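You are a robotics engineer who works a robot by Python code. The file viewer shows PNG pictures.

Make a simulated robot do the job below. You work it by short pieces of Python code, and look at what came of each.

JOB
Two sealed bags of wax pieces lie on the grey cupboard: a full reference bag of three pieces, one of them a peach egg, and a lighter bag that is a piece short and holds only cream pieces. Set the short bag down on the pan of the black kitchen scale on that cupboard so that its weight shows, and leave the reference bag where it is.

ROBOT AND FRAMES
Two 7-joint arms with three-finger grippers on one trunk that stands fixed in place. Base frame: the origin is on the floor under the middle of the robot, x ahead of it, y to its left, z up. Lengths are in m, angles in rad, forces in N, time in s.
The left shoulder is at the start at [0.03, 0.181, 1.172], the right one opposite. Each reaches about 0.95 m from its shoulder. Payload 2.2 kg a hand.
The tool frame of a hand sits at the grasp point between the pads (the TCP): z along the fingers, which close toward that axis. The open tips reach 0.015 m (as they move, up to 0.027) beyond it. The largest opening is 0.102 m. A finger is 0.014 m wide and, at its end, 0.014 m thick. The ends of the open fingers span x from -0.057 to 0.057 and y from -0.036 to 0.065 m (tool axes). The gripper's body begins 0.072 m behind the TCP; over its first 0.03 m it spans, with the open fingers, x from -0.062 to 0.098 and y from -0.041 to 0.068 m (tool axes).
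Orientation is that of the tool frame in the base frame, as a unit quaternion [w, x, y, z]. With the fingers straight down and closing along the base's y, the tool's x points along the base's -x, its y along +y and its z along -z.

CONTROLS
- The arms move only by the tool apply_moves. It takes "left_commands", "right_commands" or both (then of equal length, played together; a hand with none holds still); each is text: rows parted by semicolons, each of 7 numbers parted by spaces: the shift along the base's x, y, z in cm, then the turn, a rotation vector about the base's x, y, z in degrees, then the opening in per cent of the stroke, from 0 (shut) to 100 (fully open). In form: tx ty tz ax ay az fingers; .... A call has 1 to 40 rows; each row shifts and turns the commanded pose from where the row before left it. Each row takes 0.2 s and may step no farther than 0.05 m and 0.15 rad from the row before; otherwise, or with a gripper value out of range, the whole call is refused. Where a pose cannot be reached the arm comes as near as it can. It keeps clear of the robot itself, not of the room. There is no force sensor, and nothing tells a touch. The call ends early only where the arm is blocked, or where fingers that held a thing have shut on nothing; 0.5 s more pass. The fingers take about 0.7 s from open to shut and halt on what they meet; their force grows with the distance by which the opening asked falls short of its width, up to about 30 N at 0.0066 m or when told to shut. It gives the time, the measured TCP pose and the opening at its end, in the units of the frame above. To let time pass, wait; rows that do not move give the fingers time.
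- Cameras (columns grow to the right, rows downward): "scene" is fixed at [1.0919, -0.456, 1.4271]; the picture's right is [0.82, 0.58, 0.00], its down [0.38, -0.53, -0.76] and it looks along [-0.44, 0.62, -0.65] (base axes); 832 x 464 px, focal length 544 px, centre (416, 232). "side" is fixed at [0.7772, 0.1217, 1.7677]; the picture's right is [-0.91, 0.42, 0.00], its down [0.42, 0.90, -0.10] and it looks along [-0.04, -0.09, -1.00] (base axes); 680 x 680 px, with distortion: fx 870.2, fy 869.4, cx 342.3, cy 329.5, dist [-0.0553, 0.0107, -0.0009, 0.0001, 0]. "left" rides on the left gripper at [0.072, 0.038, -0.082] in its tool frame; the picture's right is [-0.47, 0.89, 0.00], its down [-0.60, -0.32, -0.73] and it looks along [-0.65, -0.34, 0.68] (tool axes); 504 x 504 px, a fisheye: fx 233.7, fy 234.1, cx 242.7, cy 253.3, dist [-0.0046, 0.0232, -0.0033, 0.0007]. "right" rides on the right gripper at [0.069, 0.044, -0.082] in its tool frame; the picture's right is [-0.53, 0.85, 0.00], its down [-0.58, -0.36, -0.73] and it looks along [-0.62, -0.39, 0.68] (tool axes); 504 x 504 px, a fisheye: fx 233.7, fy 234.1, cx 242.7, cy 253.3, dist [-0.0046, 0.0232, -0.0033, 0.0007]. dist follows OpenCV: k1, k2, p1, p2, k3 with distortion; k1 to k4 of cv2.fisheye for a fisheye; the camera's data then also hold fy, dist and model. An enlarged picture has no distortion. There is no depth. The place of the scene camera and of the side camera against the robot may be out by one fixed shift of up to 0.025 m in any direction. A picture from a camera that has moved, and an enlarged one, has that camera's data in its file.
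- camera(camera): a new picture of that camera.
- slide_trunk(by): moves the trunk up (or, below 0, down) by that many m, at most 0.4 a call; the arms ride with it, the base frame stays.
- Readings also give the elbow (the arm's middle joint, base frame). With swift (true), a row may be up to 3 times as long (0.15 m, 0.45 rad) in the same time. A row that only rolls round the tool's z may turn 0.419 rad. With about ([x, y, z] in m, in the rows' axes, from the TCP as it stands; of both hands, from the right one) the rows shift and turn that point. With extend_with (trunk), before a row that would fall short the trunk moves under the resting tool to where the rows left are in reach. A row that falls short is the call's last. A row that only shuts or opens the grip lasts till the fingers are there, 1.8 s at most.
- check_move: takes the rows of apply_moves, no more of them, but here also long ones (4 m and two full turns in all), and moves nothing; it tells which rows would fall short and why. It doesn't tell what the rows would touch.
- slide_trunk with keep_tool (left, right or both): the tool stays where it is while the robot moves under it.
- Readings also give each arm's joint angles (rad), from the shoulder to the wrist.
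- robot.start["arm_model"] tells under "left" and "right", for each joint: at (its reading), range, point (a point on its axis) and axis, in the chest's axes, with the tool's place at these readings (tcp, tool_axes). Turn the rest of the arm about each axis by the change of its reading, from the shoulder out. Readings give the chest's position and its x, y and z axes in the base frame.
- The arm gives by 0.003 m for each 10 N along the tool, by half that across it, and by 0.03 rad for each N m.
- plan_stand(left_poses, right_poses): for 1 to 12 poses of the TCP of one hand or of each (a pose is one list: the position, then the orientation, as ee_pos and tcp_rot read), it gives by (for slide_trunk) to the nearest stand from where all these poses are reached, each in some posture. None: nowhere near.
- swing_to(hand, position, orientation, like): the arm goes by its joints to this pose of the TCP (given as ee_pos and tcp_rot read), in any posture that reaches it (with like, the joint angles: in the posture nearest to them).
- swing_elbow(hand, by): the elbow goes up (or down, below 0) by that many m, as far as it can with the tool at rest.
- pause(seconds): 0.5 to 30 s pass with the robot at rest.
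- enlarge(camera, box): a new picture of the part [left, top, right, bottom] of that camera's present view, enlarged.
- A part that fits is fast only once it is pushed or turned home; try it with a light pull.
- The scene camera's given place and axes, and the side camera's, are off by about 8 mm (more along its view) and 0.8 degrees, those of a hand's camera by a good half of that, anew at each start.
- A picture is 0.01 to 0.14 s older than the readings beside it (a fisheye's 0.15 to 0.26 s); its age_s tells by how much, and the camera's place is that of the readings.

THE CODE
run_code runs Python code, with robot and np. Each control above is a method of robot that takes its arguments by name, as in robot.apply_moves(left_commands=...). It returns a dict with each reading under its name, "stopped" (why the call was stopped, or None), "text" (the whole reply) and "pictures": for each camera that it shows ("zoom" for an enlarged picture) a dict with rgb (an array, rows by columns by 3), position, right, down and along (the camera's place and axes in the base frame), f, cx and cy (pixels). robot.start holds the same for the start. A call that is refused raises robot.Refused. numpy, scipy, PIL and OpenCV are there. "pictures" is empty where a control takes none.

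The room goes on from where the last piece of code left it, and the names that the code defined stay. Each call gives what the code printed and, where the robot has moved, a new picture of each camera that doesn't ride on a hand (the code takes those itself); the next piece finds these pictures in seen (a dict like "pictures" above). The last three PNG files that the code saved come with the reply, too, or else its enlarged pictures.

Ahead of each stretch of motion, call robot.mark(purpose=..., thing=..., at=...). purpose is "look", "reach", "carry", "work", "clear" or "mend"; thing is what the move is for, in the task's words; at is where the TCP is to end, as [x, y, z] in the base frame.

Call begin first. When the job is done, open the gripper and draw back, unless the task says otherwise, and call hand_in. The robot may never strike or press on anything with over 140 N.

Request:
begin()

```text
The code runs in /workdir/runs/start0.
time: 0.0
left_ee_pos: [0.4811, 0.2837, 1.0421]
left_tcp_rot: [0.001, 0.0, 1.0, 0.001]
left_grip_width: 0.0998
left_joint angles: [0.155, 0.291, 0.199, 1.799, -0.461, 0.853, 0.152]
left_elbow: [0.2049, 0.3205, 1.4712]
right_ee_pos: [0.609, -0.1606, 1.1372]
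right_tcp_rot: [0.0, 0.001, 1.0, 0.0]
right_grip_width: 0.0996
right_joint angles: [-0.157, 0.616, 0.082, 1.274, -0.37, 1.25, 0.29]
right_elbow: [0.2863, -0.2324, 1.4406]
trunk travel left (down, up): [-0.256, 0.284]
chest position: [-0.0027, -0.0072, 1.1709]
chest axes: [[1.0, -0.0002, 0.0029], [0.0002, 1.0, 0.0061], [-0.0029, -0.0061, 1.0]]
at 0 s; pictures: scene, side
```

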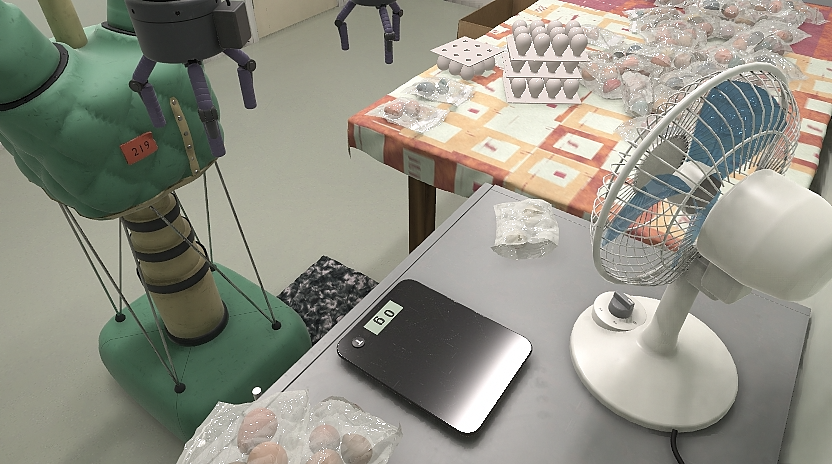

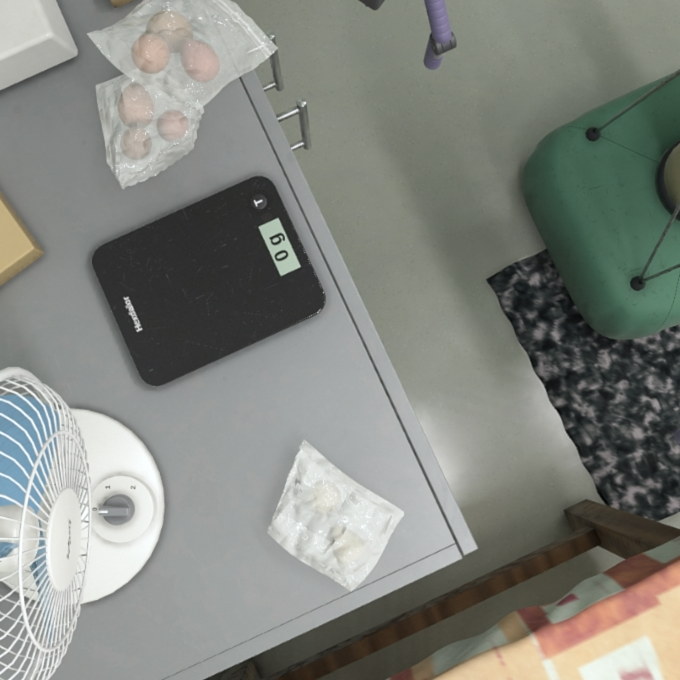

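```python
from PIL import Image
print(robot.start.keys())
for c,p in robot.start['pictures'].items():
    print(c,{k:v for k,v in p.items() if k!='rgb'})
z1=robot.enlarge(camera='side',box=[250,425,420,595])['pictures']['zoom']
z2=robot.enlarge(camera='scene',box=[470,180,590,280])['pictures']['zoom']
z3=robot.enlarge(camera='side',box=[70,0,290,200])['pictures']['zoom']
for i,z in enumerate([z1,z2,z3]):
    print({k:v for k,v in z.items() if k!='rgb'}, z['rgb'].shape)
    Image.fromarray(z['rgb']).save(f'z{i+1}.png')
print(robot.start['arm_model'])
```

```text
dict_keys(['stopped', 'text', 'time', 'left_ee_pos', 'left_tcp_rot', 'left_grip_width', 'left_joint angles', 'left_elbow', 'right_ee_pos', 'right_tcp_rot', 'right_grip_width', 'right_joint angles', 'right_elbow', 'trunk travel left (down, up)', 'chest position', 'chest axes', 'pictures', 'arm_model'])
scene {'position': array([ 1.0919, -0.456 ,  1.4271]), 'right': array([0.816 , 0.5781, 0.    ]), 'down': array([ 0.3786, -0.5344, -0.7557]), 'along': array([-0.4369,  0.6166, -0.6549]), 'f': 543.5, 'cx': 416.0, 'cy': 232.0, 'age_s': 0.047}
right {'position': array([ 0.5403, -0.1184,  1.2181]), 'right': array([0.5323, 0.8465, 0.0009]), 'down': array([ 0.5768, -0.3635,  0.7316]), 'along': array([ 0.6196, -0.3889, -0.6818]), 'f': 233.7, 'cx': 242.7, 'cy': 253.3, 'fy': 234.1, 'dist': array([-0.0046,  0.0232, -0.0033,  0.0007]), 'model': 'fisheye', 'age_s': 0.229}
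left {'position': array([0.4093, 0.3222, 1.1229]), 'right': array([0.4662, 0.8847, 0.0009]), 'down': array([ 0.6021, -0.3181,  0.7323]), 'along': array([ 0.6481, -0.3408, -0.681 ]), 'f': 233.7, 'cx': 242.7, 'cy': 253.3, 'fy': 234.1, 'dist': array([-0.0046,  0.0232, -0.0033,  0.0007]), 'model': 'fisheye', 'age_s': 0.177}
side {'position': array([0.7772, 0.1217, 1.7677]), 'right': array([-0.907 ,  0.4212,  0.    ]), 'down': array([ 0.4192,  0.9026, -0.0983]), 'along': array([-0.0414, -0.0891, -0.9952]), 'f': 870.2, 'cx': 342.3, 'cy': 329.5, 'fy': 869.4, 'dist': array([-0.0553,  0.0107, -0.0009,  0.0001,  0.    ]), 'model': 'radial', 'age_s': 0.046}
{'position': array([0.7772, 0.1217, 1.7677]), 'right': array([-0.907 ,  0.4212,  0.    ]), 'down': array([ 0.4192,  0.9026, -0.0983]), 'along': array([-0.0414, -0.0891, -0.9952]), 'f': 3444.8, 'cx': 369.2, 'cy': -379.0, 'age_s': 0.046} (680, 680, 3)
{'position': array([ 1.0919, -0.456 ,  1.4271]), 'right': array([0.816 , 0.5781, 0.    ]), 'down': array([ 0.3786, -0.5344, -0.7557]), 'along': array([-0.4369,  0.6166, -0.6549]), 'f': 2521.6, 'cx': -113.0, 'cy': 241.3, 'age_s': 0.047} (464, 832, 3)
{'position': array([0.7772, 0.1217, 1.7677]), 'right': array([-0.907 ,  0.4212,  0.    ]), 'down': array([ 0.4192,  0.9026, -0.0983]), 'along': array([-0.0414, -0.0891, -0.9952]), 'f': 2648.4, 'cx': 839.2, 'cy': 1045.2, 'age_s': 0.046} (680, 680, 3)
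{'left': {'at': [0.15481, 0.29095, 0.19932, 1.79926, -0.46007, 0.85277, 0.15115], 'range': [[-2.25147, 2.25147], [-1.46608, 2.05949], [-0.45379, 1.65806], [0.03491, 2.56563], [-2.86234, 2.86234], [-2.00713, 2.00713], [-3.00197, 3.00197]], 'point': [[0.0329, 0.13, -0.1581], [0.0333, 0.1884, -0.0011], [0.0869, 0.2587, 0.164], [0.2075, 0.3276, 0.2951], [0.3143, 0.3278, 0.2475], [0.4886, 0.2994, 0.0925], [0.4883, 0.2986, 0.0225]], 'axis': [[0.0027, 0.3486, 0.9373], [-0.1552, 0.9261, -0.344], [-0.1552, 0.9261, -0.344], [-0.1552, 0.9261, -0.344], [-0.7417, 0.1208, 0.6598], [0.1507, 0.9885, -0.0116], [0.0044, 0.0111, 0.9999]], 'slides': [False, False, False, False, False, False, False], 'tcp': [0.4877, 0.2969, -0.136], 'tool_axes': [[-1.0, 0.0001, 0.0044], [0.0001, 0.9999, -0.0111], [-0.0044, -0.0111, -0.9999]]}, 'right': {'at': [-0.15743, 0.61645, 0.0829, 1.27339, -0.36949, 1.25018, 0.28972], 'range': [[-2.25147, 2.25147], [-1.46608, 2.05949], [-0.45379, 1.65806], [0.03491, 2.56563], [-2.86234, 2.86234], [-2.00713, 2.00713], [-3.00197, 3.00197]], 'point': [[0.0329, -0.1176, -0.1565], [0.0334, -0.1741, 0.0011], [0.1407, -0.2096, 0.1504], [0.2887, -0.2276, 0.2697], [0.404, -0.2076, 0.2677], [0.6174, -0.1447, 0.192], [0.617, -0.1454, 0.122]], 'axis': [[-0.0027, 0.3372, -0.9415], [-0.1558, 0.9298, 0.3334], [-0.1558, 0.9298, 0.3334], [-0.1558, 0.9298, 0.3334], [0.908, 0.2677, -0.3222], [-0.2857, 0.9583, -0.0089], [-0.0045, -0.0107, -0.9999]], 'slides': [False, False, False, False, False, False, False], 'tcp': [0.6163, -0.1471, -0.0365], 'tool_axes': [[-1.0, 0.0, 0.0045], [-0.0001, 0.9999, -0.0107], [-0.0045, -0.0107, -0.9999]]}}
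at 0 s; pictures: z1.png, z2.png, z3.png
```

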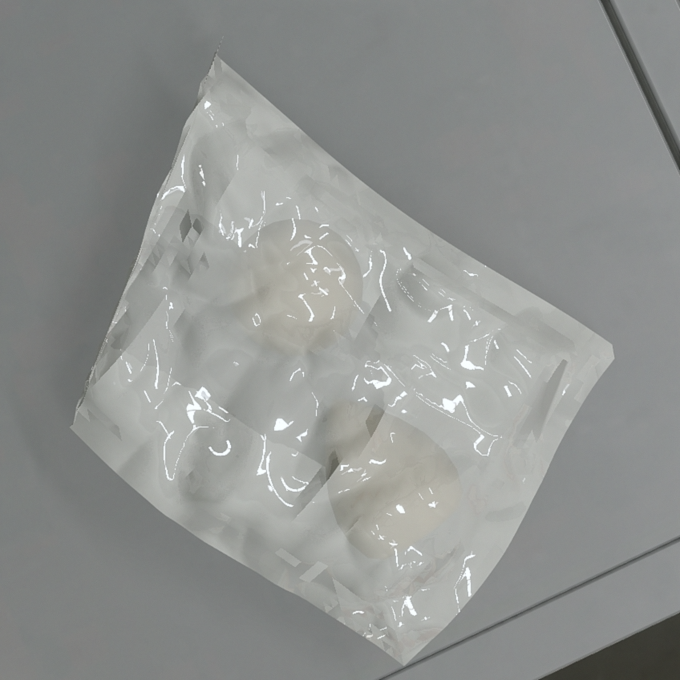

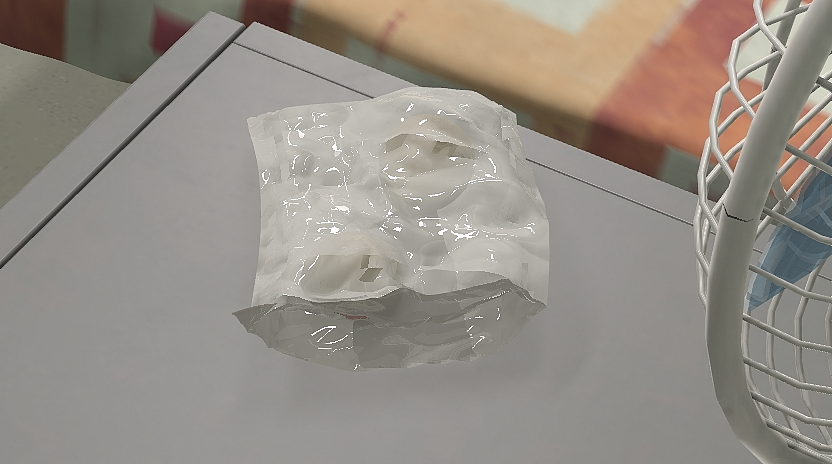

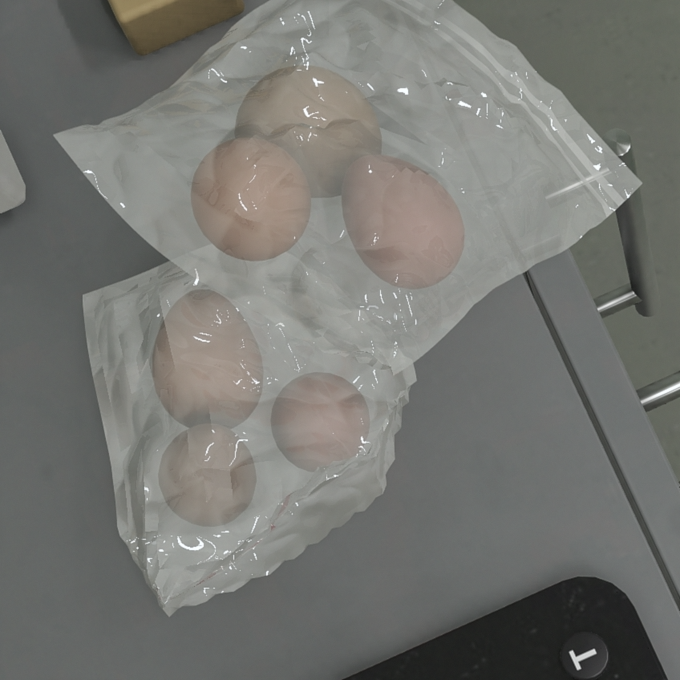

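```python
L0=robot.camera(camera='left')['pictures']['left']
R0=robot.camera(camera='right')['pictures']['right']
Image.fromarray(L0['rgb']).resize((1008,1008),Image.LANCZOS).save('l0.png')
Image.fromarray(R0['rgb']).resize((1008,1008),Image.LANCZOS).save('r0.png')
```

```text
at 0 s; pictures: l0.png, r0.png
```

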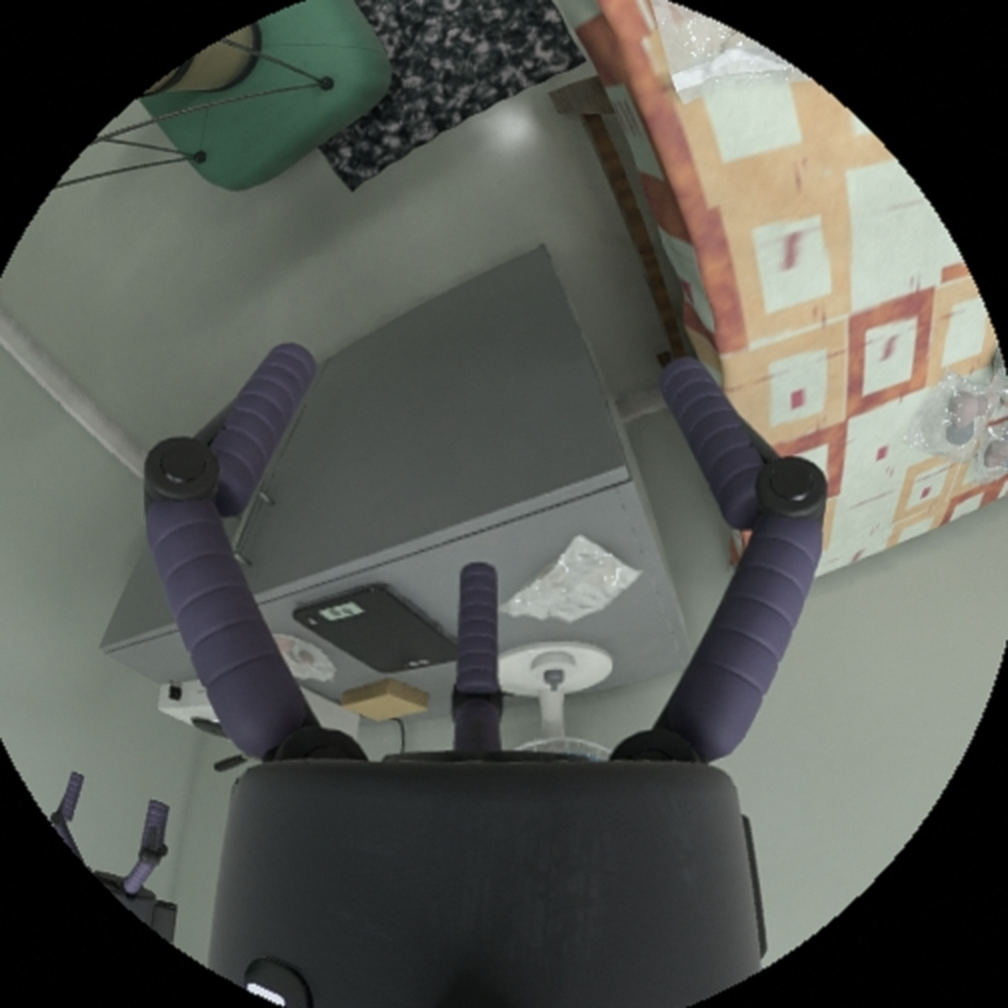

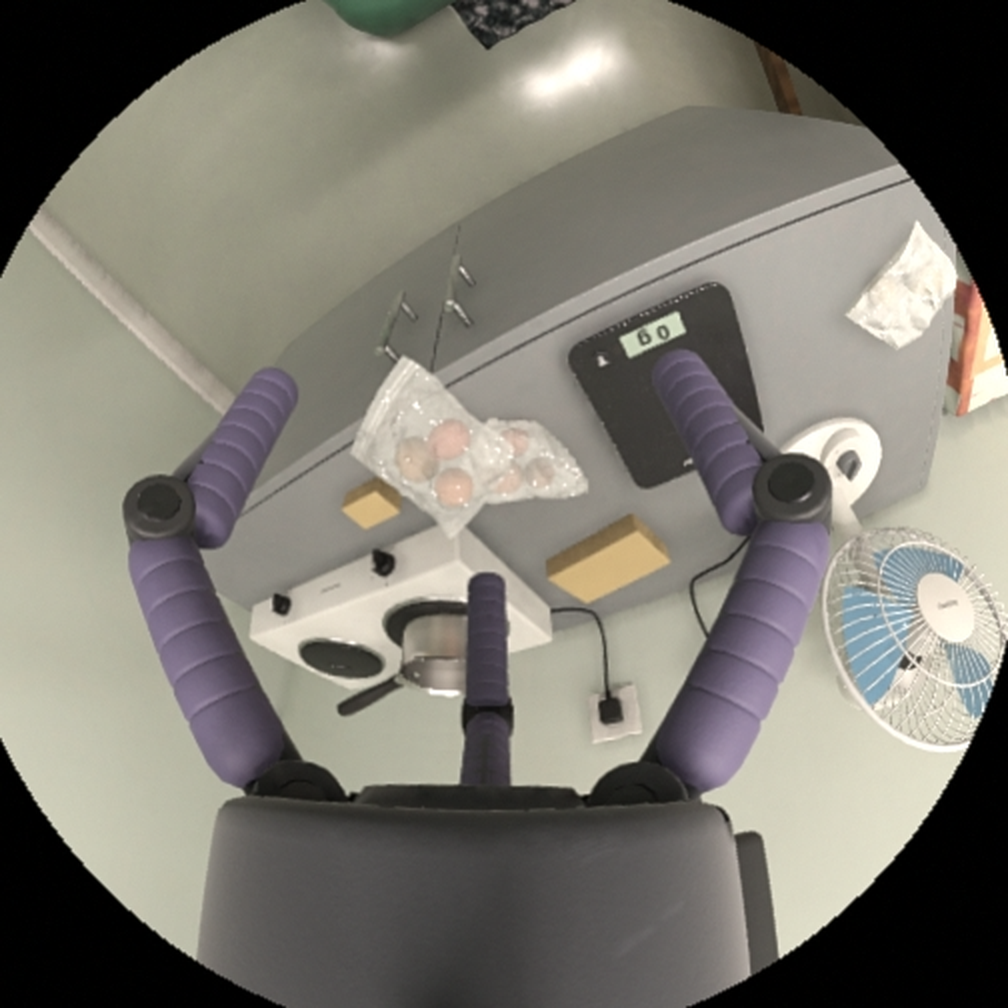

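```python
zl=robot.enlarge(camera='left',box=[240,225,340,325])['pictures']['zoom']
zr=robot.enlarge(camera='right',box=[410,90,500,185])['pictures']['zoom']
zls=robot.enlarge(camera='left',box=[135,270,235,350])['pictures']['zoom']
for n,z in zip(['zl','zr','zls'],[zl,zr,zls]):
    print({k:v for k,v in z.items() if k!='rgb'}, z['rgb'].shape)
    Image.fromarray(z['rgb']).save(n+'.png')
```

```text
{'position': array([0.4093, 0.3222, 1.1229]), 'right': array([0.4662, 0.8847, 0.0009]), 'down': array([ 0.6021, -0.3181,  0.7323]), 'along': array([ 0.6481, -0.3408, -0.681 ]), 'f': 1072.5, 'cx': 12.7, 'cy': 140.6, 'age_s': 0.177} (504, 504, 3)
{'position': array([ 0.5403, -0.1184,  1.2181]), 'right': array([0.5323, 0.8465, 0.0009]), 'down': array([ 0.5768, -0.3635,  0.7316]), 'along': array([ 0.6196, -0.3889, -0.6818]), 'f': 283.3, 'cx': -103.7, 'cy': 607.3, 'age_s': 0.229} (504, 504, 3)
{'position': array([0.4093, 0.3222, 1.1229]), 'right': array([0.4662, 0.8847, 0.0009]), 'down': array([ 0.6021, -0.3181,  0.7323]), 'along': array([ 0.6481, -0.3408, -0.681 ]), 'f': 1014.6, 'cx': 537.1, 'cy': -25.2, 'age_s': 0.177} (504, 504, 3)
at 0 s; pictures: zl.png, zr.png, zls.png
```

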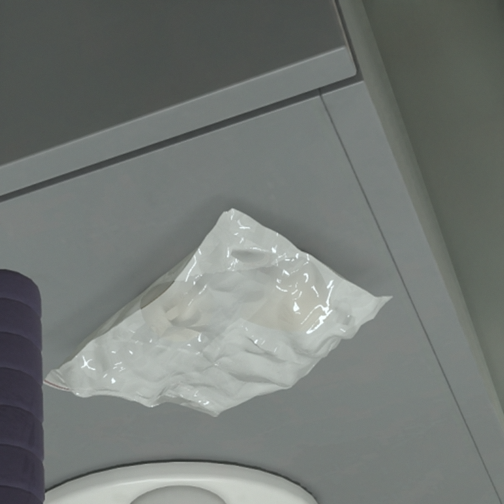

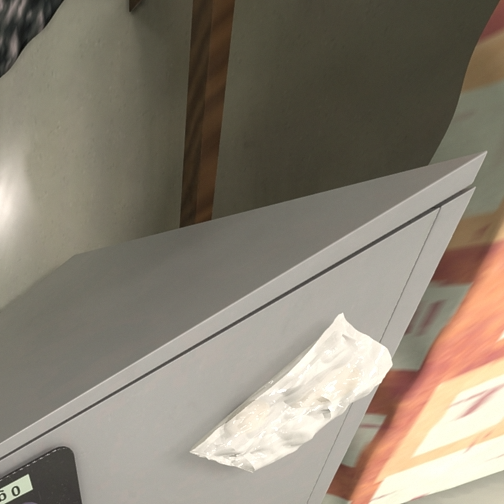

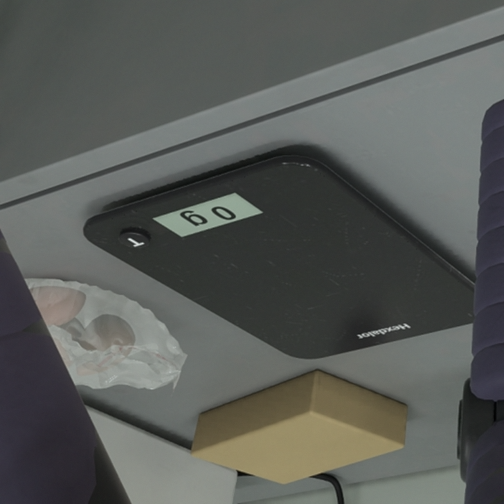

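```python
zs1=robot.enlarge(camera='side',box=[80,160,340,400])['pictures']['zoom']
zs2=robot.enlarge(camera='scene',box=[320,270,560,440])['pictures']['zoom']
zrs=robot.enlarge(camera='right',box=[275,130,395,250])['pictures']['zoom']
for n,z in zip(['zs1','zs2','zrs'],[zs1,zs2,zrs]):
    print({k:v for k,v in z.items() if k!='rgb'}, z['rgb'].shape)
    Image.fromarray(z['rgb']).save(n+'.png')
```

```text
{'position': array([0.7772, 0.1217, 1.7677]), 'right': array([-0.907 ,  0.4212,  0.    ]), 'down': array([ 0.4192,  0.9026, -0.0983]), 'along': array([-0.0414, -0.0891, -0.9952]), 'f': 2259.9, 'cx': 685.8, 'cy': 469.2, 'age_s': 0.046} (680, 680, 3)
{'position': array([ 1.0919, -0.456 ,  1.4271]), 'right': array([0.816 , 0.5781, 0.    ]), 'down': array([ 0.3786, -0.5344, -0.7557]), 'along': array([-0.4369,  0.6166, -0.6549]), 'f': 1483.3, 'cx': 350.5, 'cy': -103.7, 'age_s': 0.047} (464, 832, 3)
{'position': array([ 0.5403, -0.1184,  1.2181]), 'right': array([0.5323, 0.8465, 0.0009]), 'down': array([ 0.5768, -0.3635,  0.7316]), 'along': array([ 0.6196, -0.3889, -0.6818]), 'f': 704.9, 'cx': -98.2, 'cy': 500.2, 'age_s': 0.229} (504, 504, 3)
at 0 s; pictures: zs1.png, zs2.png, zrs.png
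```

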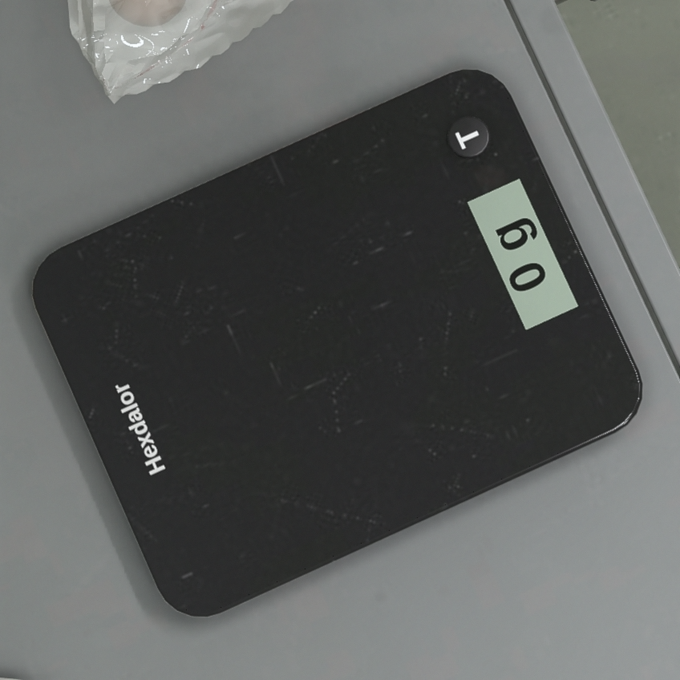

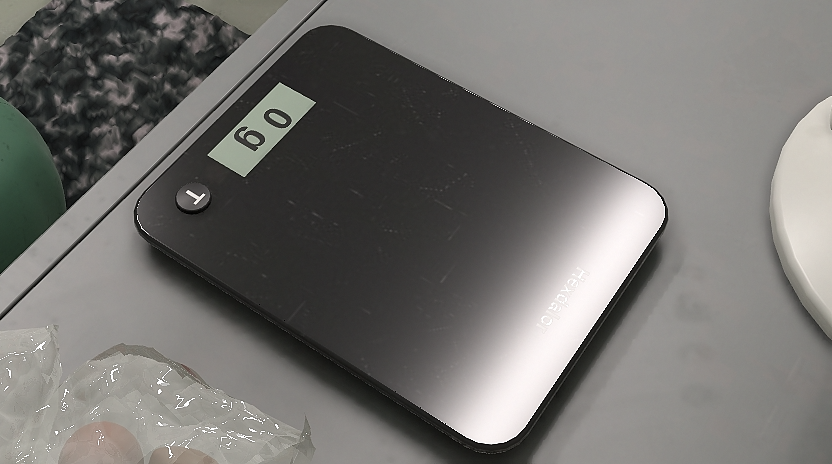

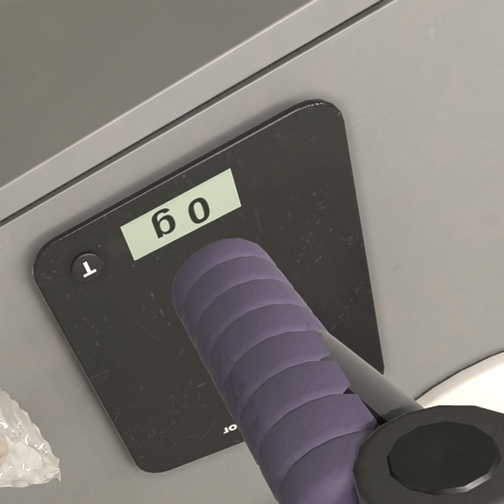

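```python
zc=robot.enlarge(camera='side',box=[380,470,500,590])['pictures']['zoom']
Image.fromarray(zc['rgb']).save('zc.png')
```

```text
at 0 s; pictures: zc.png
```

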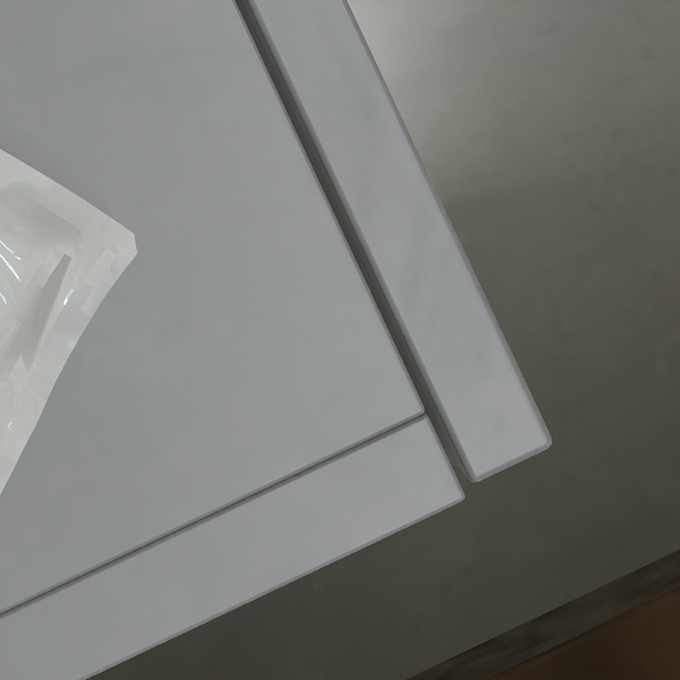

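```python
from scipy.optimize import least_squares
from scipy.spatial.transform import Rotation as Rot
import cv2
cams={'side':0,'scene':1,'left':2,'right':3}
views={'z1':(z1,'side'),'z3':(z3,'side'),'zc':(zc,'side'),'zs1':(zs1,'side'),'z2':(z2,'scene'),'zs2':(zs2,'scene'),'zl':(zl,'left'),'zls':(zls,'left'),'zr':(zr,'right'),'zrs':(zrs,'right'),
'S':(robot.start['pictures']['side'],'side'),'C':(robot.start['pictures']['scene'],'scene'),'L0':(L0,'left'),'R0':(R0,'right')}
obs={
'J':{'zc':(425,414),'z2':(234,41),'zl':(320,94),'zr':(441,206)},
'K':{'zc':(465,497),'z2':(252,23),'zl':(364,82),'zr':(475,185)},
'D1':{'zs1':(520,179),'zs2':(207,155),'zls':(153,218),'zrs':(121,228)},
'D2':{'zs1':(467,202),'zs2':(244,177),'zls':(182,236),'zrs':(134,260)},
'D3':{'zs1':(526,330),'zs2':(316,102),'zls':(263,211),'zrs':(241,206)},
'D4':{'zs1':(578,307),'zs2':(279,82),'zls':(235,193),'zrs':(231,168)},
'T':{'zs1':(467,137),'zs2':(194,197),'zls':(135,241),'zrs':(88,267)},
'bA':{'z1':(613,350),'z2':(249,119),'zl':(231,209),'zr':(341,314)},
'bB':{'z1':(404,666),'z2':(516,113),'zl':(392,297)},
'bC':{'z1':(218,55),'z2':(233,313),'zr':(191,452)},
'bD':{'z1':(72,428),'z2':(547,306),'zl':(216,417),'zr':(251,471)},
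'refc':{'zs1':(114,103),'zs2':(307,413),'zls':(186,355)},
}
def axes(p,corr=None):
    M=np.array([p['right'],p['down'],p['along']]).T
    o=np.array(p['position'],float)
    if corr is not None:
        M=M@Rot.from_rotvec(corr[3:]).as_matrix(); o=o+np.array([p['right'],p['down'],p['along']]).T@corr[:3]
    return o,M
def proj(p,X,corr=None):
    o,M=axes(p,corr); q=(np.atleast_2d(X)-o)@M
    f=p['f'];fy=p.get('fy',f)
    if p.get('model')=='fisheye':
        r=np.hypot(q[:,0],q[:,1]);th=np.arctan2(r,q[:,2]);k=p['dist']
        td=th*(1+k[0]*th**2+k[1]*th**4+k[2]*th**6+k[3]*th**8)
        x=q[:,0]/r*td;y=q[:,1]/r*td
    else:
        x=q[:,0]/q[:,2];y=q[:,1]/q[:,2]
        if p.get('model')=='radial':
            k=p['dist'];r2=x*x+y*y;d=1+k[0]*r2+k[1]*r2**2
            x,y=x*d+2*k[2]*x*y+k[3]*(r2+2*x*x),y*d+k[2]*(r2+2*y*y)+2*k[3]*x*y
    return np.c_[f*x+p['cx'],fy*y+p['cy']]
def ray(p,uv,corr=None):
    o,M=axes(p,corr);f=p['f'];fy=p.get('fy',f)
    x=(uv[0]-p['cx'])/f;y=(uv[1]-p['cy'])/fy
    if p.get('model')=='fisheye':
        td=np.hypot(x,y);k=p['dist'];th=td
        for _ in range(50): th=td/(1+k[0]*th**2+k[1]*th**4+k[2]*th**6+k[3]*th**8)
        d=np.array([x/td*np.sin(th),y/td*np.sin(th),np.cos(th)])
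    elif p.get('model')=='radial':
        u=cv2.undistortPoints(np.array([[[x,y]]],float),np.eye(3),np.array(p['dist']))[0,0];d=np.array([*u,1])
    else: d=np.array([x,y,1])
    d=M@d
    return o,d/np.linalg.norm(d)
def tri(rs):
    A=sum(np.eye(3)-np.outer(d,d) for o,d in rs);b=sum((np.eye(3)-np.outer(d,d))@o for o,d in rs)
    return np.linalg.solve(A,b)
def ba(obs,verbose=True):
    names=list(obs)
    X0=np.array([tri([ray(views[v][0],uv) for v,uv in obs[n].items()]) for n in names])
    sig=np.array([[.014]*3+[np.radians(.6)]*3]*2+[[.003]*3+[np.radians(.35)]*3]*2)
    def res(w,ret=False):
        C=w[:24].reshape(4,6);X=w[24:].reshape(-1,3);r=[];out={}
        for i,n in enumerate(names):
            for v,uv in obs[n].items():
                p,c=views[v];o,d=ray(p,uv,C[cams[c]])
                e=np.cross(d,X[i]-o); out[n,v]=np.linalg.norm(e)
                r+=list(e/(0.002 if n[0] in 'br' else 0.0006))
        r+=list((C/sig).ravel())
        ix={n:i for i,n in enumerate(names)}
        for a,b in [('J','K'),('D1','D2'),('D1','D3'),('D1','D4')]: r.append((X[ix[a],2]-X[ix[b],2])/0.0005)
        return out if ret else np.array(r)
    s=least_squares(res,np.r_[np.zeros(24),X0.ravel()],loss='soft_l1',f_scale=2)
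    C=s.x[:24].reshape(4,6);X=s.x[24:].reshape(-1,3);out=res(s.x,True)
    if verbose:
        for i,n in enumerate(names): print(n,X0[i].round(4),X[i].round(4),{v:round(out[n,v]*1000,1) for v in obs[n]})
        print(np.c_[C[:,:3]*1000,np.degrees(C[:,3:])].round(2))
    return C,dict(zip(names,X))
np.set_printoptions(suppress=True)
CC,P=ba(obs)
def onz(v,uv,z):
    p,c=views[v];o,d=ray(p,uv,CC[cams[c]]);return o+d*(z-o[2])/d[2]
def tr(dd): return tri([ray(views[v][0],uv,CC[cams[views[v][1]]]) for v,uv in dd.items()])
print('piece1',tr({'z1':(305,283),'z2':(350,275),'zl':(172,312)}))
print('piece2',tr({'z1':(392,485),'z2':(432,160),'zl':(297,305)}))
for uv in [(485,58),(655,412),(182,630),(22,265)]: print(onz('zs1',uv,P['D1'][2]))
```

```text
J [0.7296 0.2932 0.821 ] [0.7341 0.2876 0.8201] {'zc': np.float64(0.4), 'z2': np.float64(0.7), 'zl': np.float64(0.7), 'zr': np.float64(0.3)}
K [0.7293 0.31   0.8209] [0.7337 0.3045 0.82  ] {'zc': np.float64(0.1), 'z2': np.float64(0.6), 'zl': np.float64(0.7), 'zr': np.float64(0.3)}
D1 [ 0.7559 -0.1059  0.8384] [ 0.7616 -0.1118  0.8385] {'zs1': np.float64(0.6), 'zs2': np.float64(0.1), 'zls': np.float64(0.1), 'zrs': np.float64(0.6)}
D2 [ 0.7794 -0.1062  0.838 ] [ 0.7852 -0.1119  0.8384] {'zs1': np.float64(0.1), 'zs2': np.float64(0.1), 'zls': np.float64(0.2), 'zrs': np.float64(0.4)}
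D3 [ 0.7795 -0.0465  0.838 ] [ 0.7851 -0.0523  0.8384] {'zs1': np.float64(0.1), 'zs2': np.float64(0.2), 'zls': np.float64(0.5), 'zrs': np.float64(0.4)}
D4 [ 0.7558 -0.0464  0.8386] [ 0.7614 -0.0523  0.8386] {'zs1': np.float64(0.1), 'zs2': np.float64(0.3), 'zls': np.float64(0.1), 'zrs': np.float64(0.2)}
T [ 0.7681 -0.1307  0.8402] [ 0.7739 -0.1365  0.8404] {'zs1': np.float64(0.1), 'zs2': np.float64(0.3), 'zls': np.float64(0.4), 'zrs': np.float64(0.5)}
bA [0.7666 0.2395 0.8329] [0.7714 0.2338 0.8324] {'z1': np.float64(1.1), 'z2': np.float64(0.7), 'zl': np.float64(1.4), 'zr': np.float64(1.1)}
bB [0.8492 0.2895 0.8431] [0.8555 0.2826 0.842 ] {'z1': np.float64(0.2), 'z2': np.float64(0.4), 'zl': np.float64(0.5)}
bC [0.8265 0.1215 0.8524] [0.8316 0.1157 0.8523] {'z1': np.float64(2.5), 'z2': np.float64(2.2), 'zr': np.float64(0.6)}
bD [0.9034 0.1894 0.8487] [0.9087 0.1844 0.8485] {'z1': np.float64(5.2), 'z2': np.float64(3.2), 'zl': np.float64(8.5), 'zr': np.float64(4.3)}
refc [ 0.8883 -0.1964  0.8503] [ 0.8958 -0.2043  0.8541] {'zs1': np.float64(5.0), 'zs2': np.float64(3.5), 'zls': np.float64(2.8)}
[[-15.54 -10.1    0.81  -0.31   0.11  -0.27]
 [  4.96   6.31   0.09   0.01  -0.31  -0.17]
 [ -1.34   1.06  -1.51  -0.29  -0.21  -0.17]
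 [  1.6   -1.65   0.57  -0.11  -0.15   0.24]]
piece1 [0.84006858 0.18196561 0.82738469]
piece2 [0.84080279 0.24045352 0.84126662]
[ 0.75320393 -0.1647523   0.83851426]
[0.75055466 0.00115301 0.83851426]
[0.96430409 0.00216194 0.83851426]
[ 0.96443992 -0.1646757   0.83851426]
at 0 s; pictures: none, as the robot has not moved
```

```python
from PIL import ImageOps, ImageDraw
a=robot.enlarge(camera='scene',box=[485,192,570,268])['pictures']['zoom']
b=robot.enlarge(camera='left',box=[245,255,325,325])['pictures']['zoom']
views['a']=(a,'scene');views['b']=(b,'left')
def enh(rgb,lo=90,hi=210,s=1.5):
    x=rgb.astype(float);g=x.mean(2,keepdims=True);x=g+(x-g)*2
    im=Image.fromarray(np.clip((x-lo)/(hi-lo)*255,0,255).astype(np.uint8))
    return im.resize((int(im.width*s),int(im.height*s)),Image.LANCZOS)
enh(a['rgb'],80,220,2).save('a.png');enh(b['rgb'],80,210,2).save('b.png');enh(z1['rgb'],100,200,1.5).save('c.png')
```

```text
at 0 s; pictures: a.png, b.png, c.png
```

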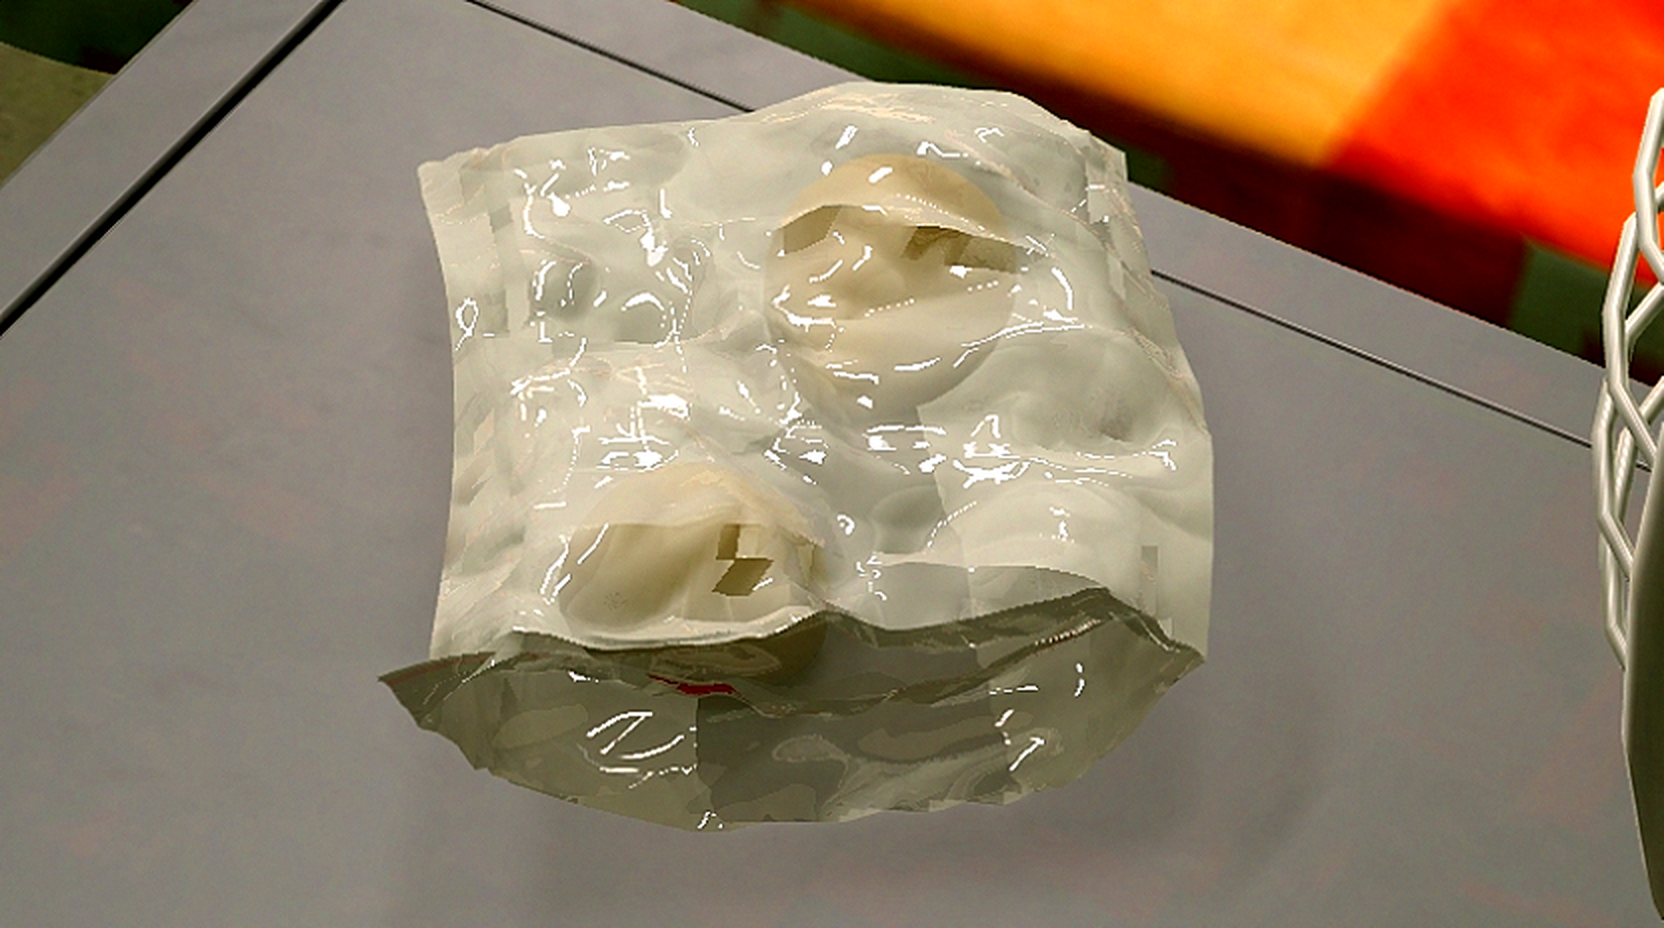

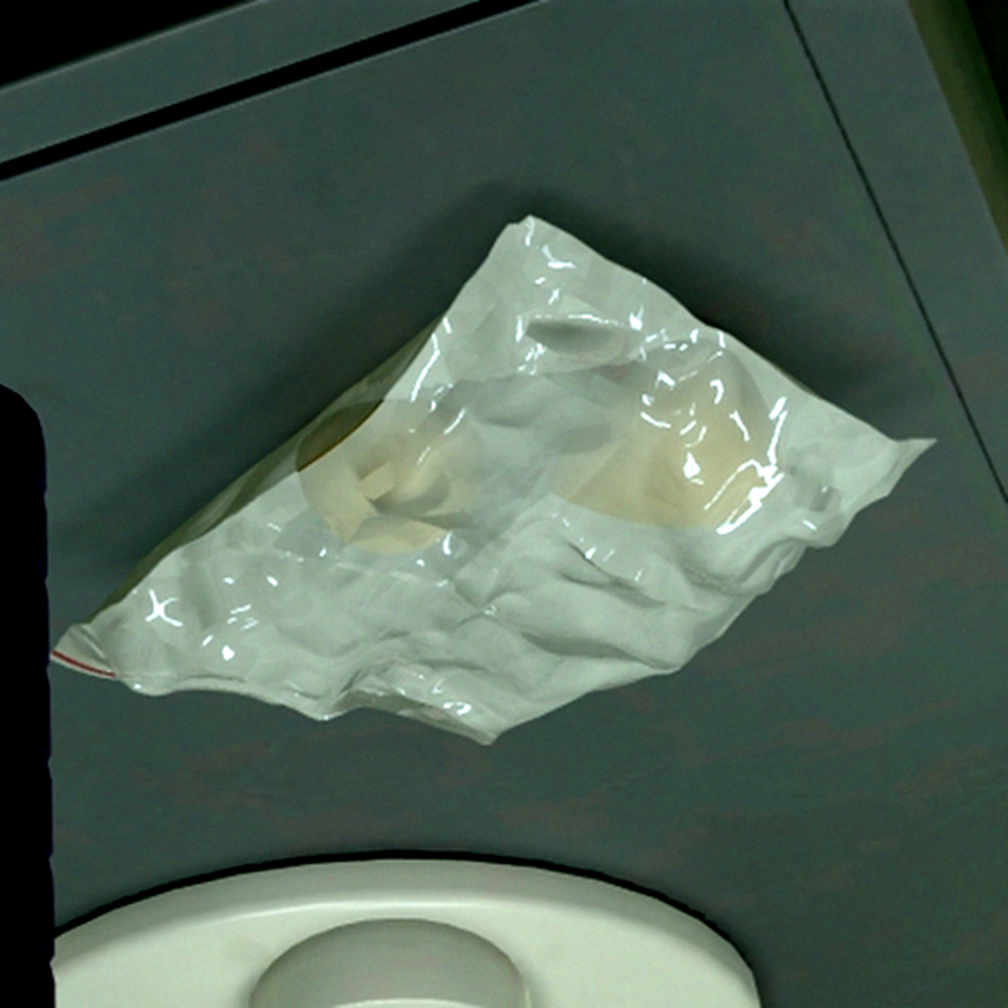

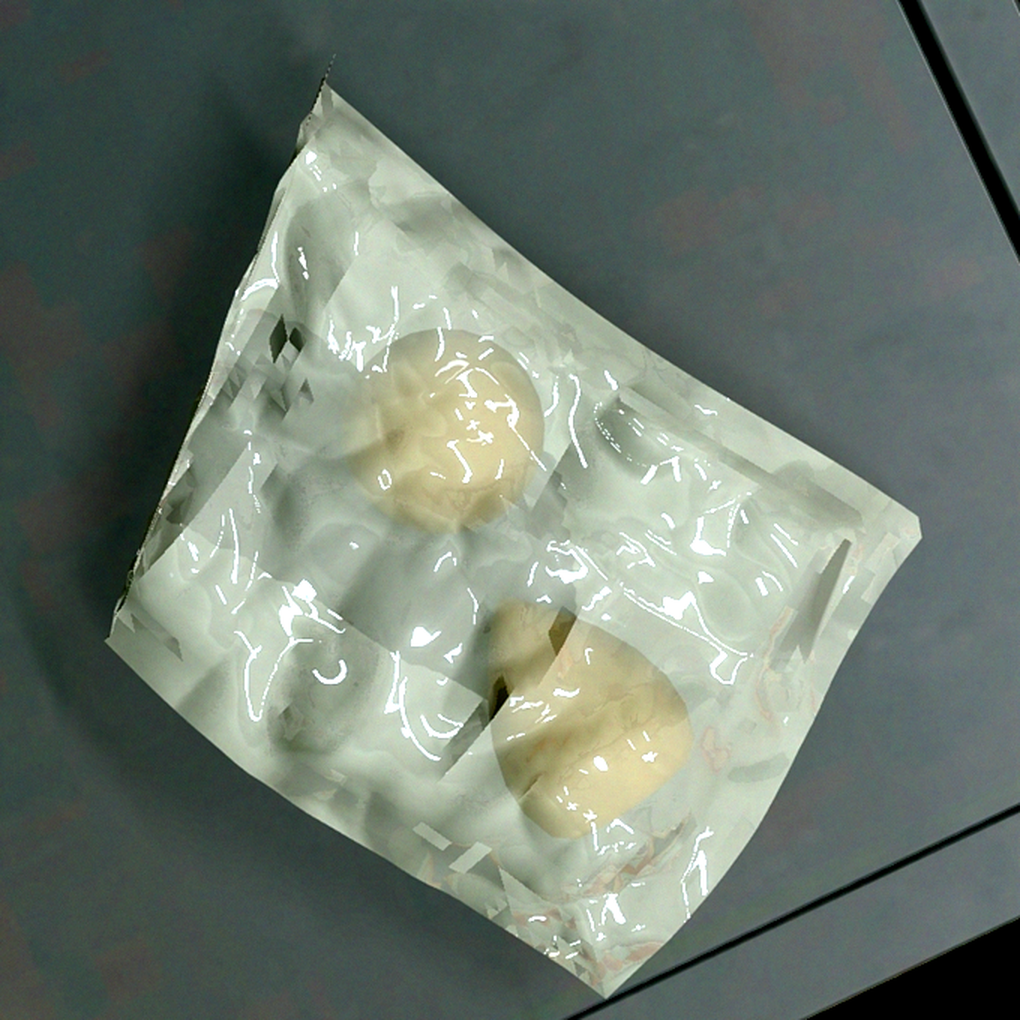

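```python
p1=tr({'z1':(295.3,286.7),'a':(346,290),'b':(195,237.5)});p2=tr({'z1':(393,481),'a':(445,140),'b':(337,220)})
print('pieces',p1,p2)
print('C',tr({'z1':(223,37),'a':(189,339.5),'b':(26,328)}),'A',tr({'z1':(612,350),'a':(210,83),'b':(263,108)}),'B',tr({'z1':(404,665),'a':(562,75),'b':(468,220)}),'D',tr({'z1':(71.5,427),'a':(602,330)}))
# gusset end: vertical plane through C-D
Cc=onz('z1',(200,95),.85);Dd=onz('z1',(85,392),.85);print(Cc,Dd)
so=axes(z1,CC[0])[0]
n=np.cross(Dd-Cc,so-Cc);n/=np.linalg.norm(n)
for uv in [(520,632),(680,648),(825,610),(900,628),(1105,588),(1200,660),(480,768),(600,808),(710,830),(900,818),(1030,795),(1120,745),(700,688)]:
    o,d=ray(a,np.array(uv)/2,CC[1]);print(uv,(o+d*((Cc-o)@n)/(d@n)).round(4))
print('fan hub',tr({'S':(68,540),'R0':(472.5,303)}))
print('fan knob',tr({'S':(117,510),'C':(622,301),'L0':(277,339)}))
print('fan base front',onz('S',(164,500),.83))
def quat(R):
    q=R.as_quat();return [q[3],q[0],q[1],q[2]]
def Rq(q): return Rot.from_quat([q[1],q[2],q[3],q[0]])
Rdown=Rq([0,0,1,0])
def Rtool(tilt,az,roll):
    # roll: turn about vertical first; then lean the fingers toward azimuth az
    ax=np.array([np.sin(np.radians(az)),-np.cos(np.radians(az)),0])
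    return Rot.from_rotvec(ax*np.radians(tilt))*Rot.from_euler('z',roll,degrees=True)*Rdown
for t in [0,10,15,20,25,30,40,50,60,70]:
    try:
        r=robot.plan_stand(left_poses=[[0.84,0.205,0.845]+quat(Rtool(t,0,32.5))]);print(t,r['text'])
    except robot.Refused as e: print(t,e)
```

```text
pieces [0.84172164 0.18282929 0.82626695] [0.83910372 0.2394347  0.83857627]
C [0.8303537  0.11377621 0.85354676] A [0.77084481 0.23384099 0.83178973] B [0.85526314 0.28255631 0.84193765] D [0.90969489 0.18992878 0.84233811]
[0.84243957 0.12472357 0.85      ] [0.90170004 0.18245349 0.85      ]
(520, 632) [0.8429 0.1255 0.8595]
(680, 648) [0.8584 0.1404 0.8539]
(825, 610) [0.8716 0.1535 0.8578]
(900, 628) [0.8792 0.1607 0.8534]
(1105, 588) [0.8983 0.1794 0.8566]
(1200, 660) [0.9094 0.1896 0.8424]
(480, 768) [0.8411 0.1229 0.8369]
(600, 808) [0.8534 0.1345 0.8276]
(710, 830) [0.8645 0.1451 0.8216]
(900, 818) [0.8831 0.1632 0.82  ]
(1030, 795) [0.8956 0.1754 0.8217]
(1120, 745) [0.9034 0.1833 0.8289]
(700, 688) [0.861  0.1427 0.8467]
fan hub [1.02207798 0.10890735 1.08387934]
fan knob [1.03599059 0.10492292 0.86847947]
fan base front [0.99789843 0.11439309 0.83      ]
0 by: None
10 by: None
15 by: None
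20 by: None
25 by: None
30 by: None
40 by: -0.1
50 by: -0.1
60 by: -0.2
70 by: -0.2
at 0 s; pictures: scene, side
```

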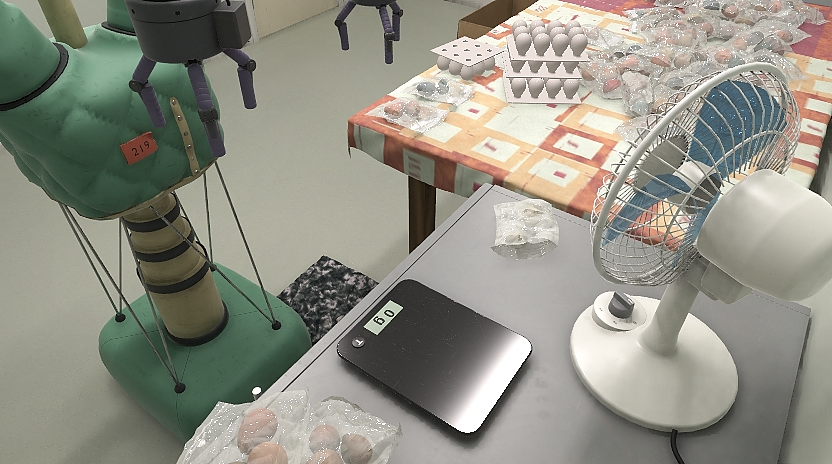

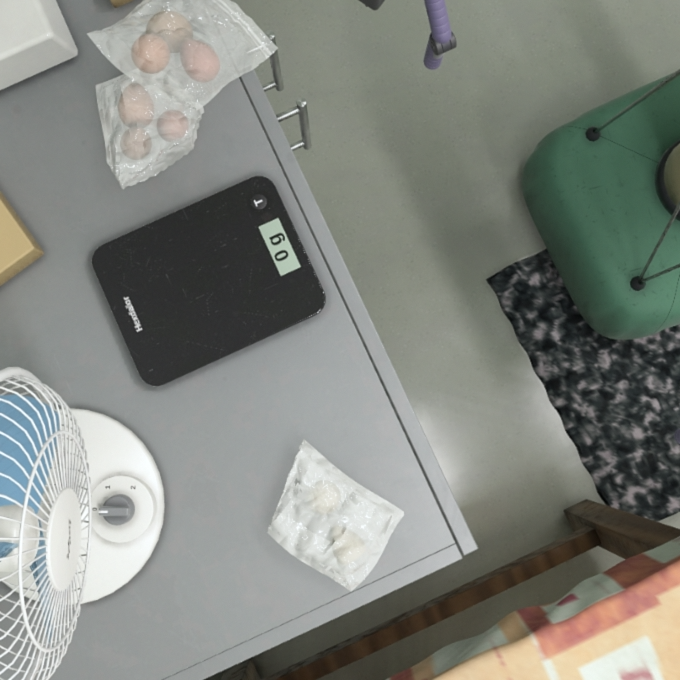

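```python
def row(p0,R0_,p1,R1,g):
    return ' '.join(f'{v:.3f}' for v in [*((np.array(p1)-np.array(p0))*100),*np.degrees((R1*R0_.inv()).as_rotvec()),g])
st=robot.start
p0=np.array(st['left_ee_pos']);Rs=Rq(st['left_tcp_rot'])
def Rg(tilt,az): return Rtool(tilt,az,az-90)
print(Rg(70,26).as_matrix().round(3))
for tilt in [65,70,73]:
  for azp in [0,-15]:
    W=[(p0,Rs),([0.735,0.14,0.885],Rg(tilt,26)),([0.825,0.178,0.85],Rg(tilt,26)),([0.825,0.16,0.92],Rg(tilt,22)),([0.845,-0.095,0.92],Rg(tilt,azp)),([0.845,-0.095,0.868],Rg(tilt,azp))]
    rows='; '.join(row(*W[i],*W[i+1],60) for i in range(len(W)-1))
    r=robot.check_move(left_commands=rows);print(tilt,azp,r['text'])
for v,uv in {'z1':(295.3,286.7),'a':(346,290),'b':(195,237.5)}.items():
    print(v,uv,proj(views[v][0],p1,CC[cams[views[v][1]]]))
```

```text
[[-0.438  0.307  0.845]
 [ 0.899  0.15   0.412]
 [-0.     0.94  -0.342]]
65 0 every row is in reach
65 -15 every row is in reach
70 0 every row is in reach
70 -15 every row is in reach
73 0 every row is in reach
73 -15 every row is in reach
z1 (295.3, 286.7) [[295.55537128 287.67532043]]
a (346, 290) [[346.78980184 289.57356263]]
b (195, 237.5) [[193.89131456 237.12262132]]
at 0 s; pictures: scene, side
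```

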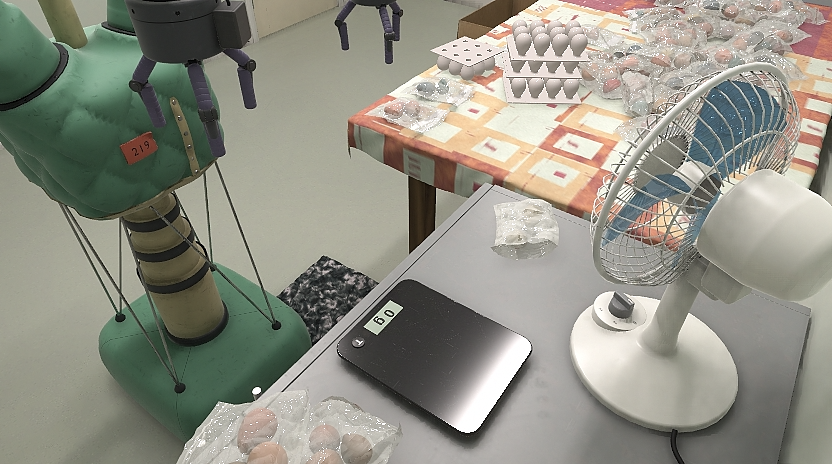

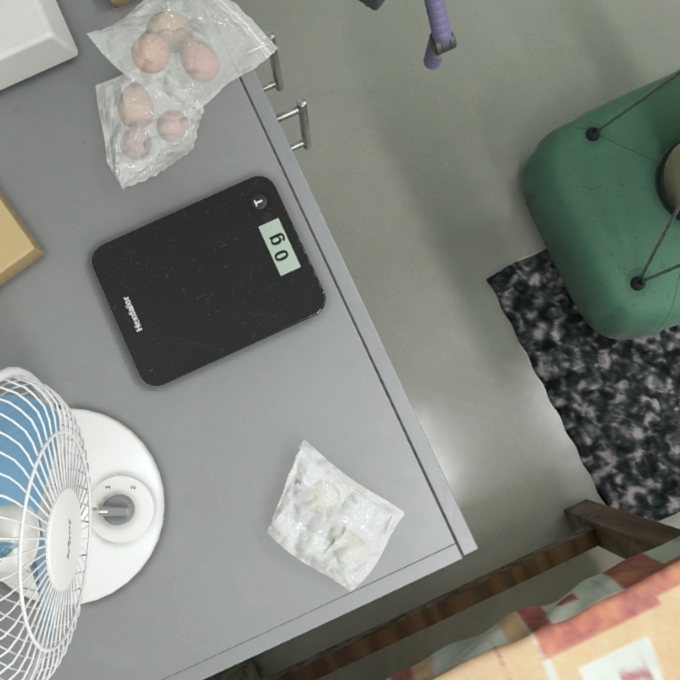

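```python
def curve_match(v1,pts1,v2,pts2):
    pts2=np.array(pts2,float);t=np.linspace(0,len(pts2)-1,400)
    dense=np.c_[np.interp(t,range(len(pts2)),pts2[:,0]),np.interp(t,range(len(pts2)),pts2[:,1])]
    r2=[ray(views[v2][0],uv,CC[cams[views[v2][1]]]) for uv in dense];out=[]
    for uv in pts1:
        o,d=ray(views[v1][0],uv,CC[cams[views[v1][1]]])
        e=[abs((o2-o)@np.cross(d,d2))/np.linalg.norm(np.cross(d,d2)) for o2,d2 in r2]
        out.append(tri([(o,d),r2[int(np.argmin(e))]]))
    return np.array(out)
az=28;h=np.array([np.cos(np.radians(az)),np.sin(np.radians(az)),0]);l=np.array([-h[1],h[0],0])
seam=curve_match('z1',np.array([(430,180),(520,255),(610,328),(700,385),(800,445),(918,515)])/1.5,'a',np.array([(430,655),(440,590),(452,490),(455,380),(447,280),(430,215),(418,168)])/2)
for s in seam: print(s.round(4),round(s@h,4),round(s@l,4))
far=curve_match('z1',np.array([(606,997),(520,940),(420,875),(330,825),(245,770),(180,712)])/1.5,'a',np.array([(1124,150),(1140,235),(1175,325),(1211,440),(1213,560),(1205,660)])/2)
for s in far: print('far',s.round(4),round(s@h,4),round(s@l,4))
print(p1@h,p1@l,p2@h,p2@l)
Rr=Rq(st['right_tcp_rot']);pr=np.array(st['right_ee_pos'])
for n,dd in {'t1':{'C':(136,85),'R0':(137,195)},'t2':{'C':(250,104),'R0':(339,186)},'t3':{'C':(217,151),'R0':(243,295)},'k1':{'C':(144,65),'R0':(92,265)},'k2':{'C':(246,74),'R0':(385,254)},'k3':{'C':(209,116),'R0':(244,359)}}.items():
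    print(n,Rr.inv().apply(tr(dd)-pr).round(4))
g=robot.enlarge(camera='scene',box=[90,0,330,165])['pictures']['zoom']
Image.fromarray(g['rgb']).save('g.png')
```

```text
[0.8244 0.1403 0.8482] 0.7938 -0.2632
[0.8151 0.1583 0.8579] 0.794 -0.243
[0.8068 0.1786 0.8276] 0.7962 -0.2211
[0.7961 0.1926 0.8476] 0.7934 -0.2037
[0.7845 0.2099 0.8428] 0.7912 -0.1829
[0.7708 0.231  0.8336] 0.789 -0.1579
far [0.8554 0.2821 0.8428] 0.8878 -0.1525
far [0.8652 0.2672 0.8414] 0.8893 -0.1702
far [0.8758 0.2487 0.8486] 0.89 -0.1916
far [0.8865 0.2343 0.8488] 0.8927 -0.2093
far [0.8993 0.223  0.8215] 0.8987 -0.2253
far [0.9005 0.2043 0.8631] 0.891 -0.2424
0.8290292488865406 -0.23373568909770545 0.853292389668002 -0.1825270446575449
t1 [ 0.0612 -0.0209 -0.018 ]
t2 [-0.0011  0.0549  0.0134]
t3 [-0.0525 -0.0324  0.0124]
k1 [ 0.0556 -0.0193 -0.044 ]
k2 [-0.0069  0.0569 -0.0262]
k3 [-0.0623 -0.0371 -0.0323]
at 0 s; pictures: g.png
```

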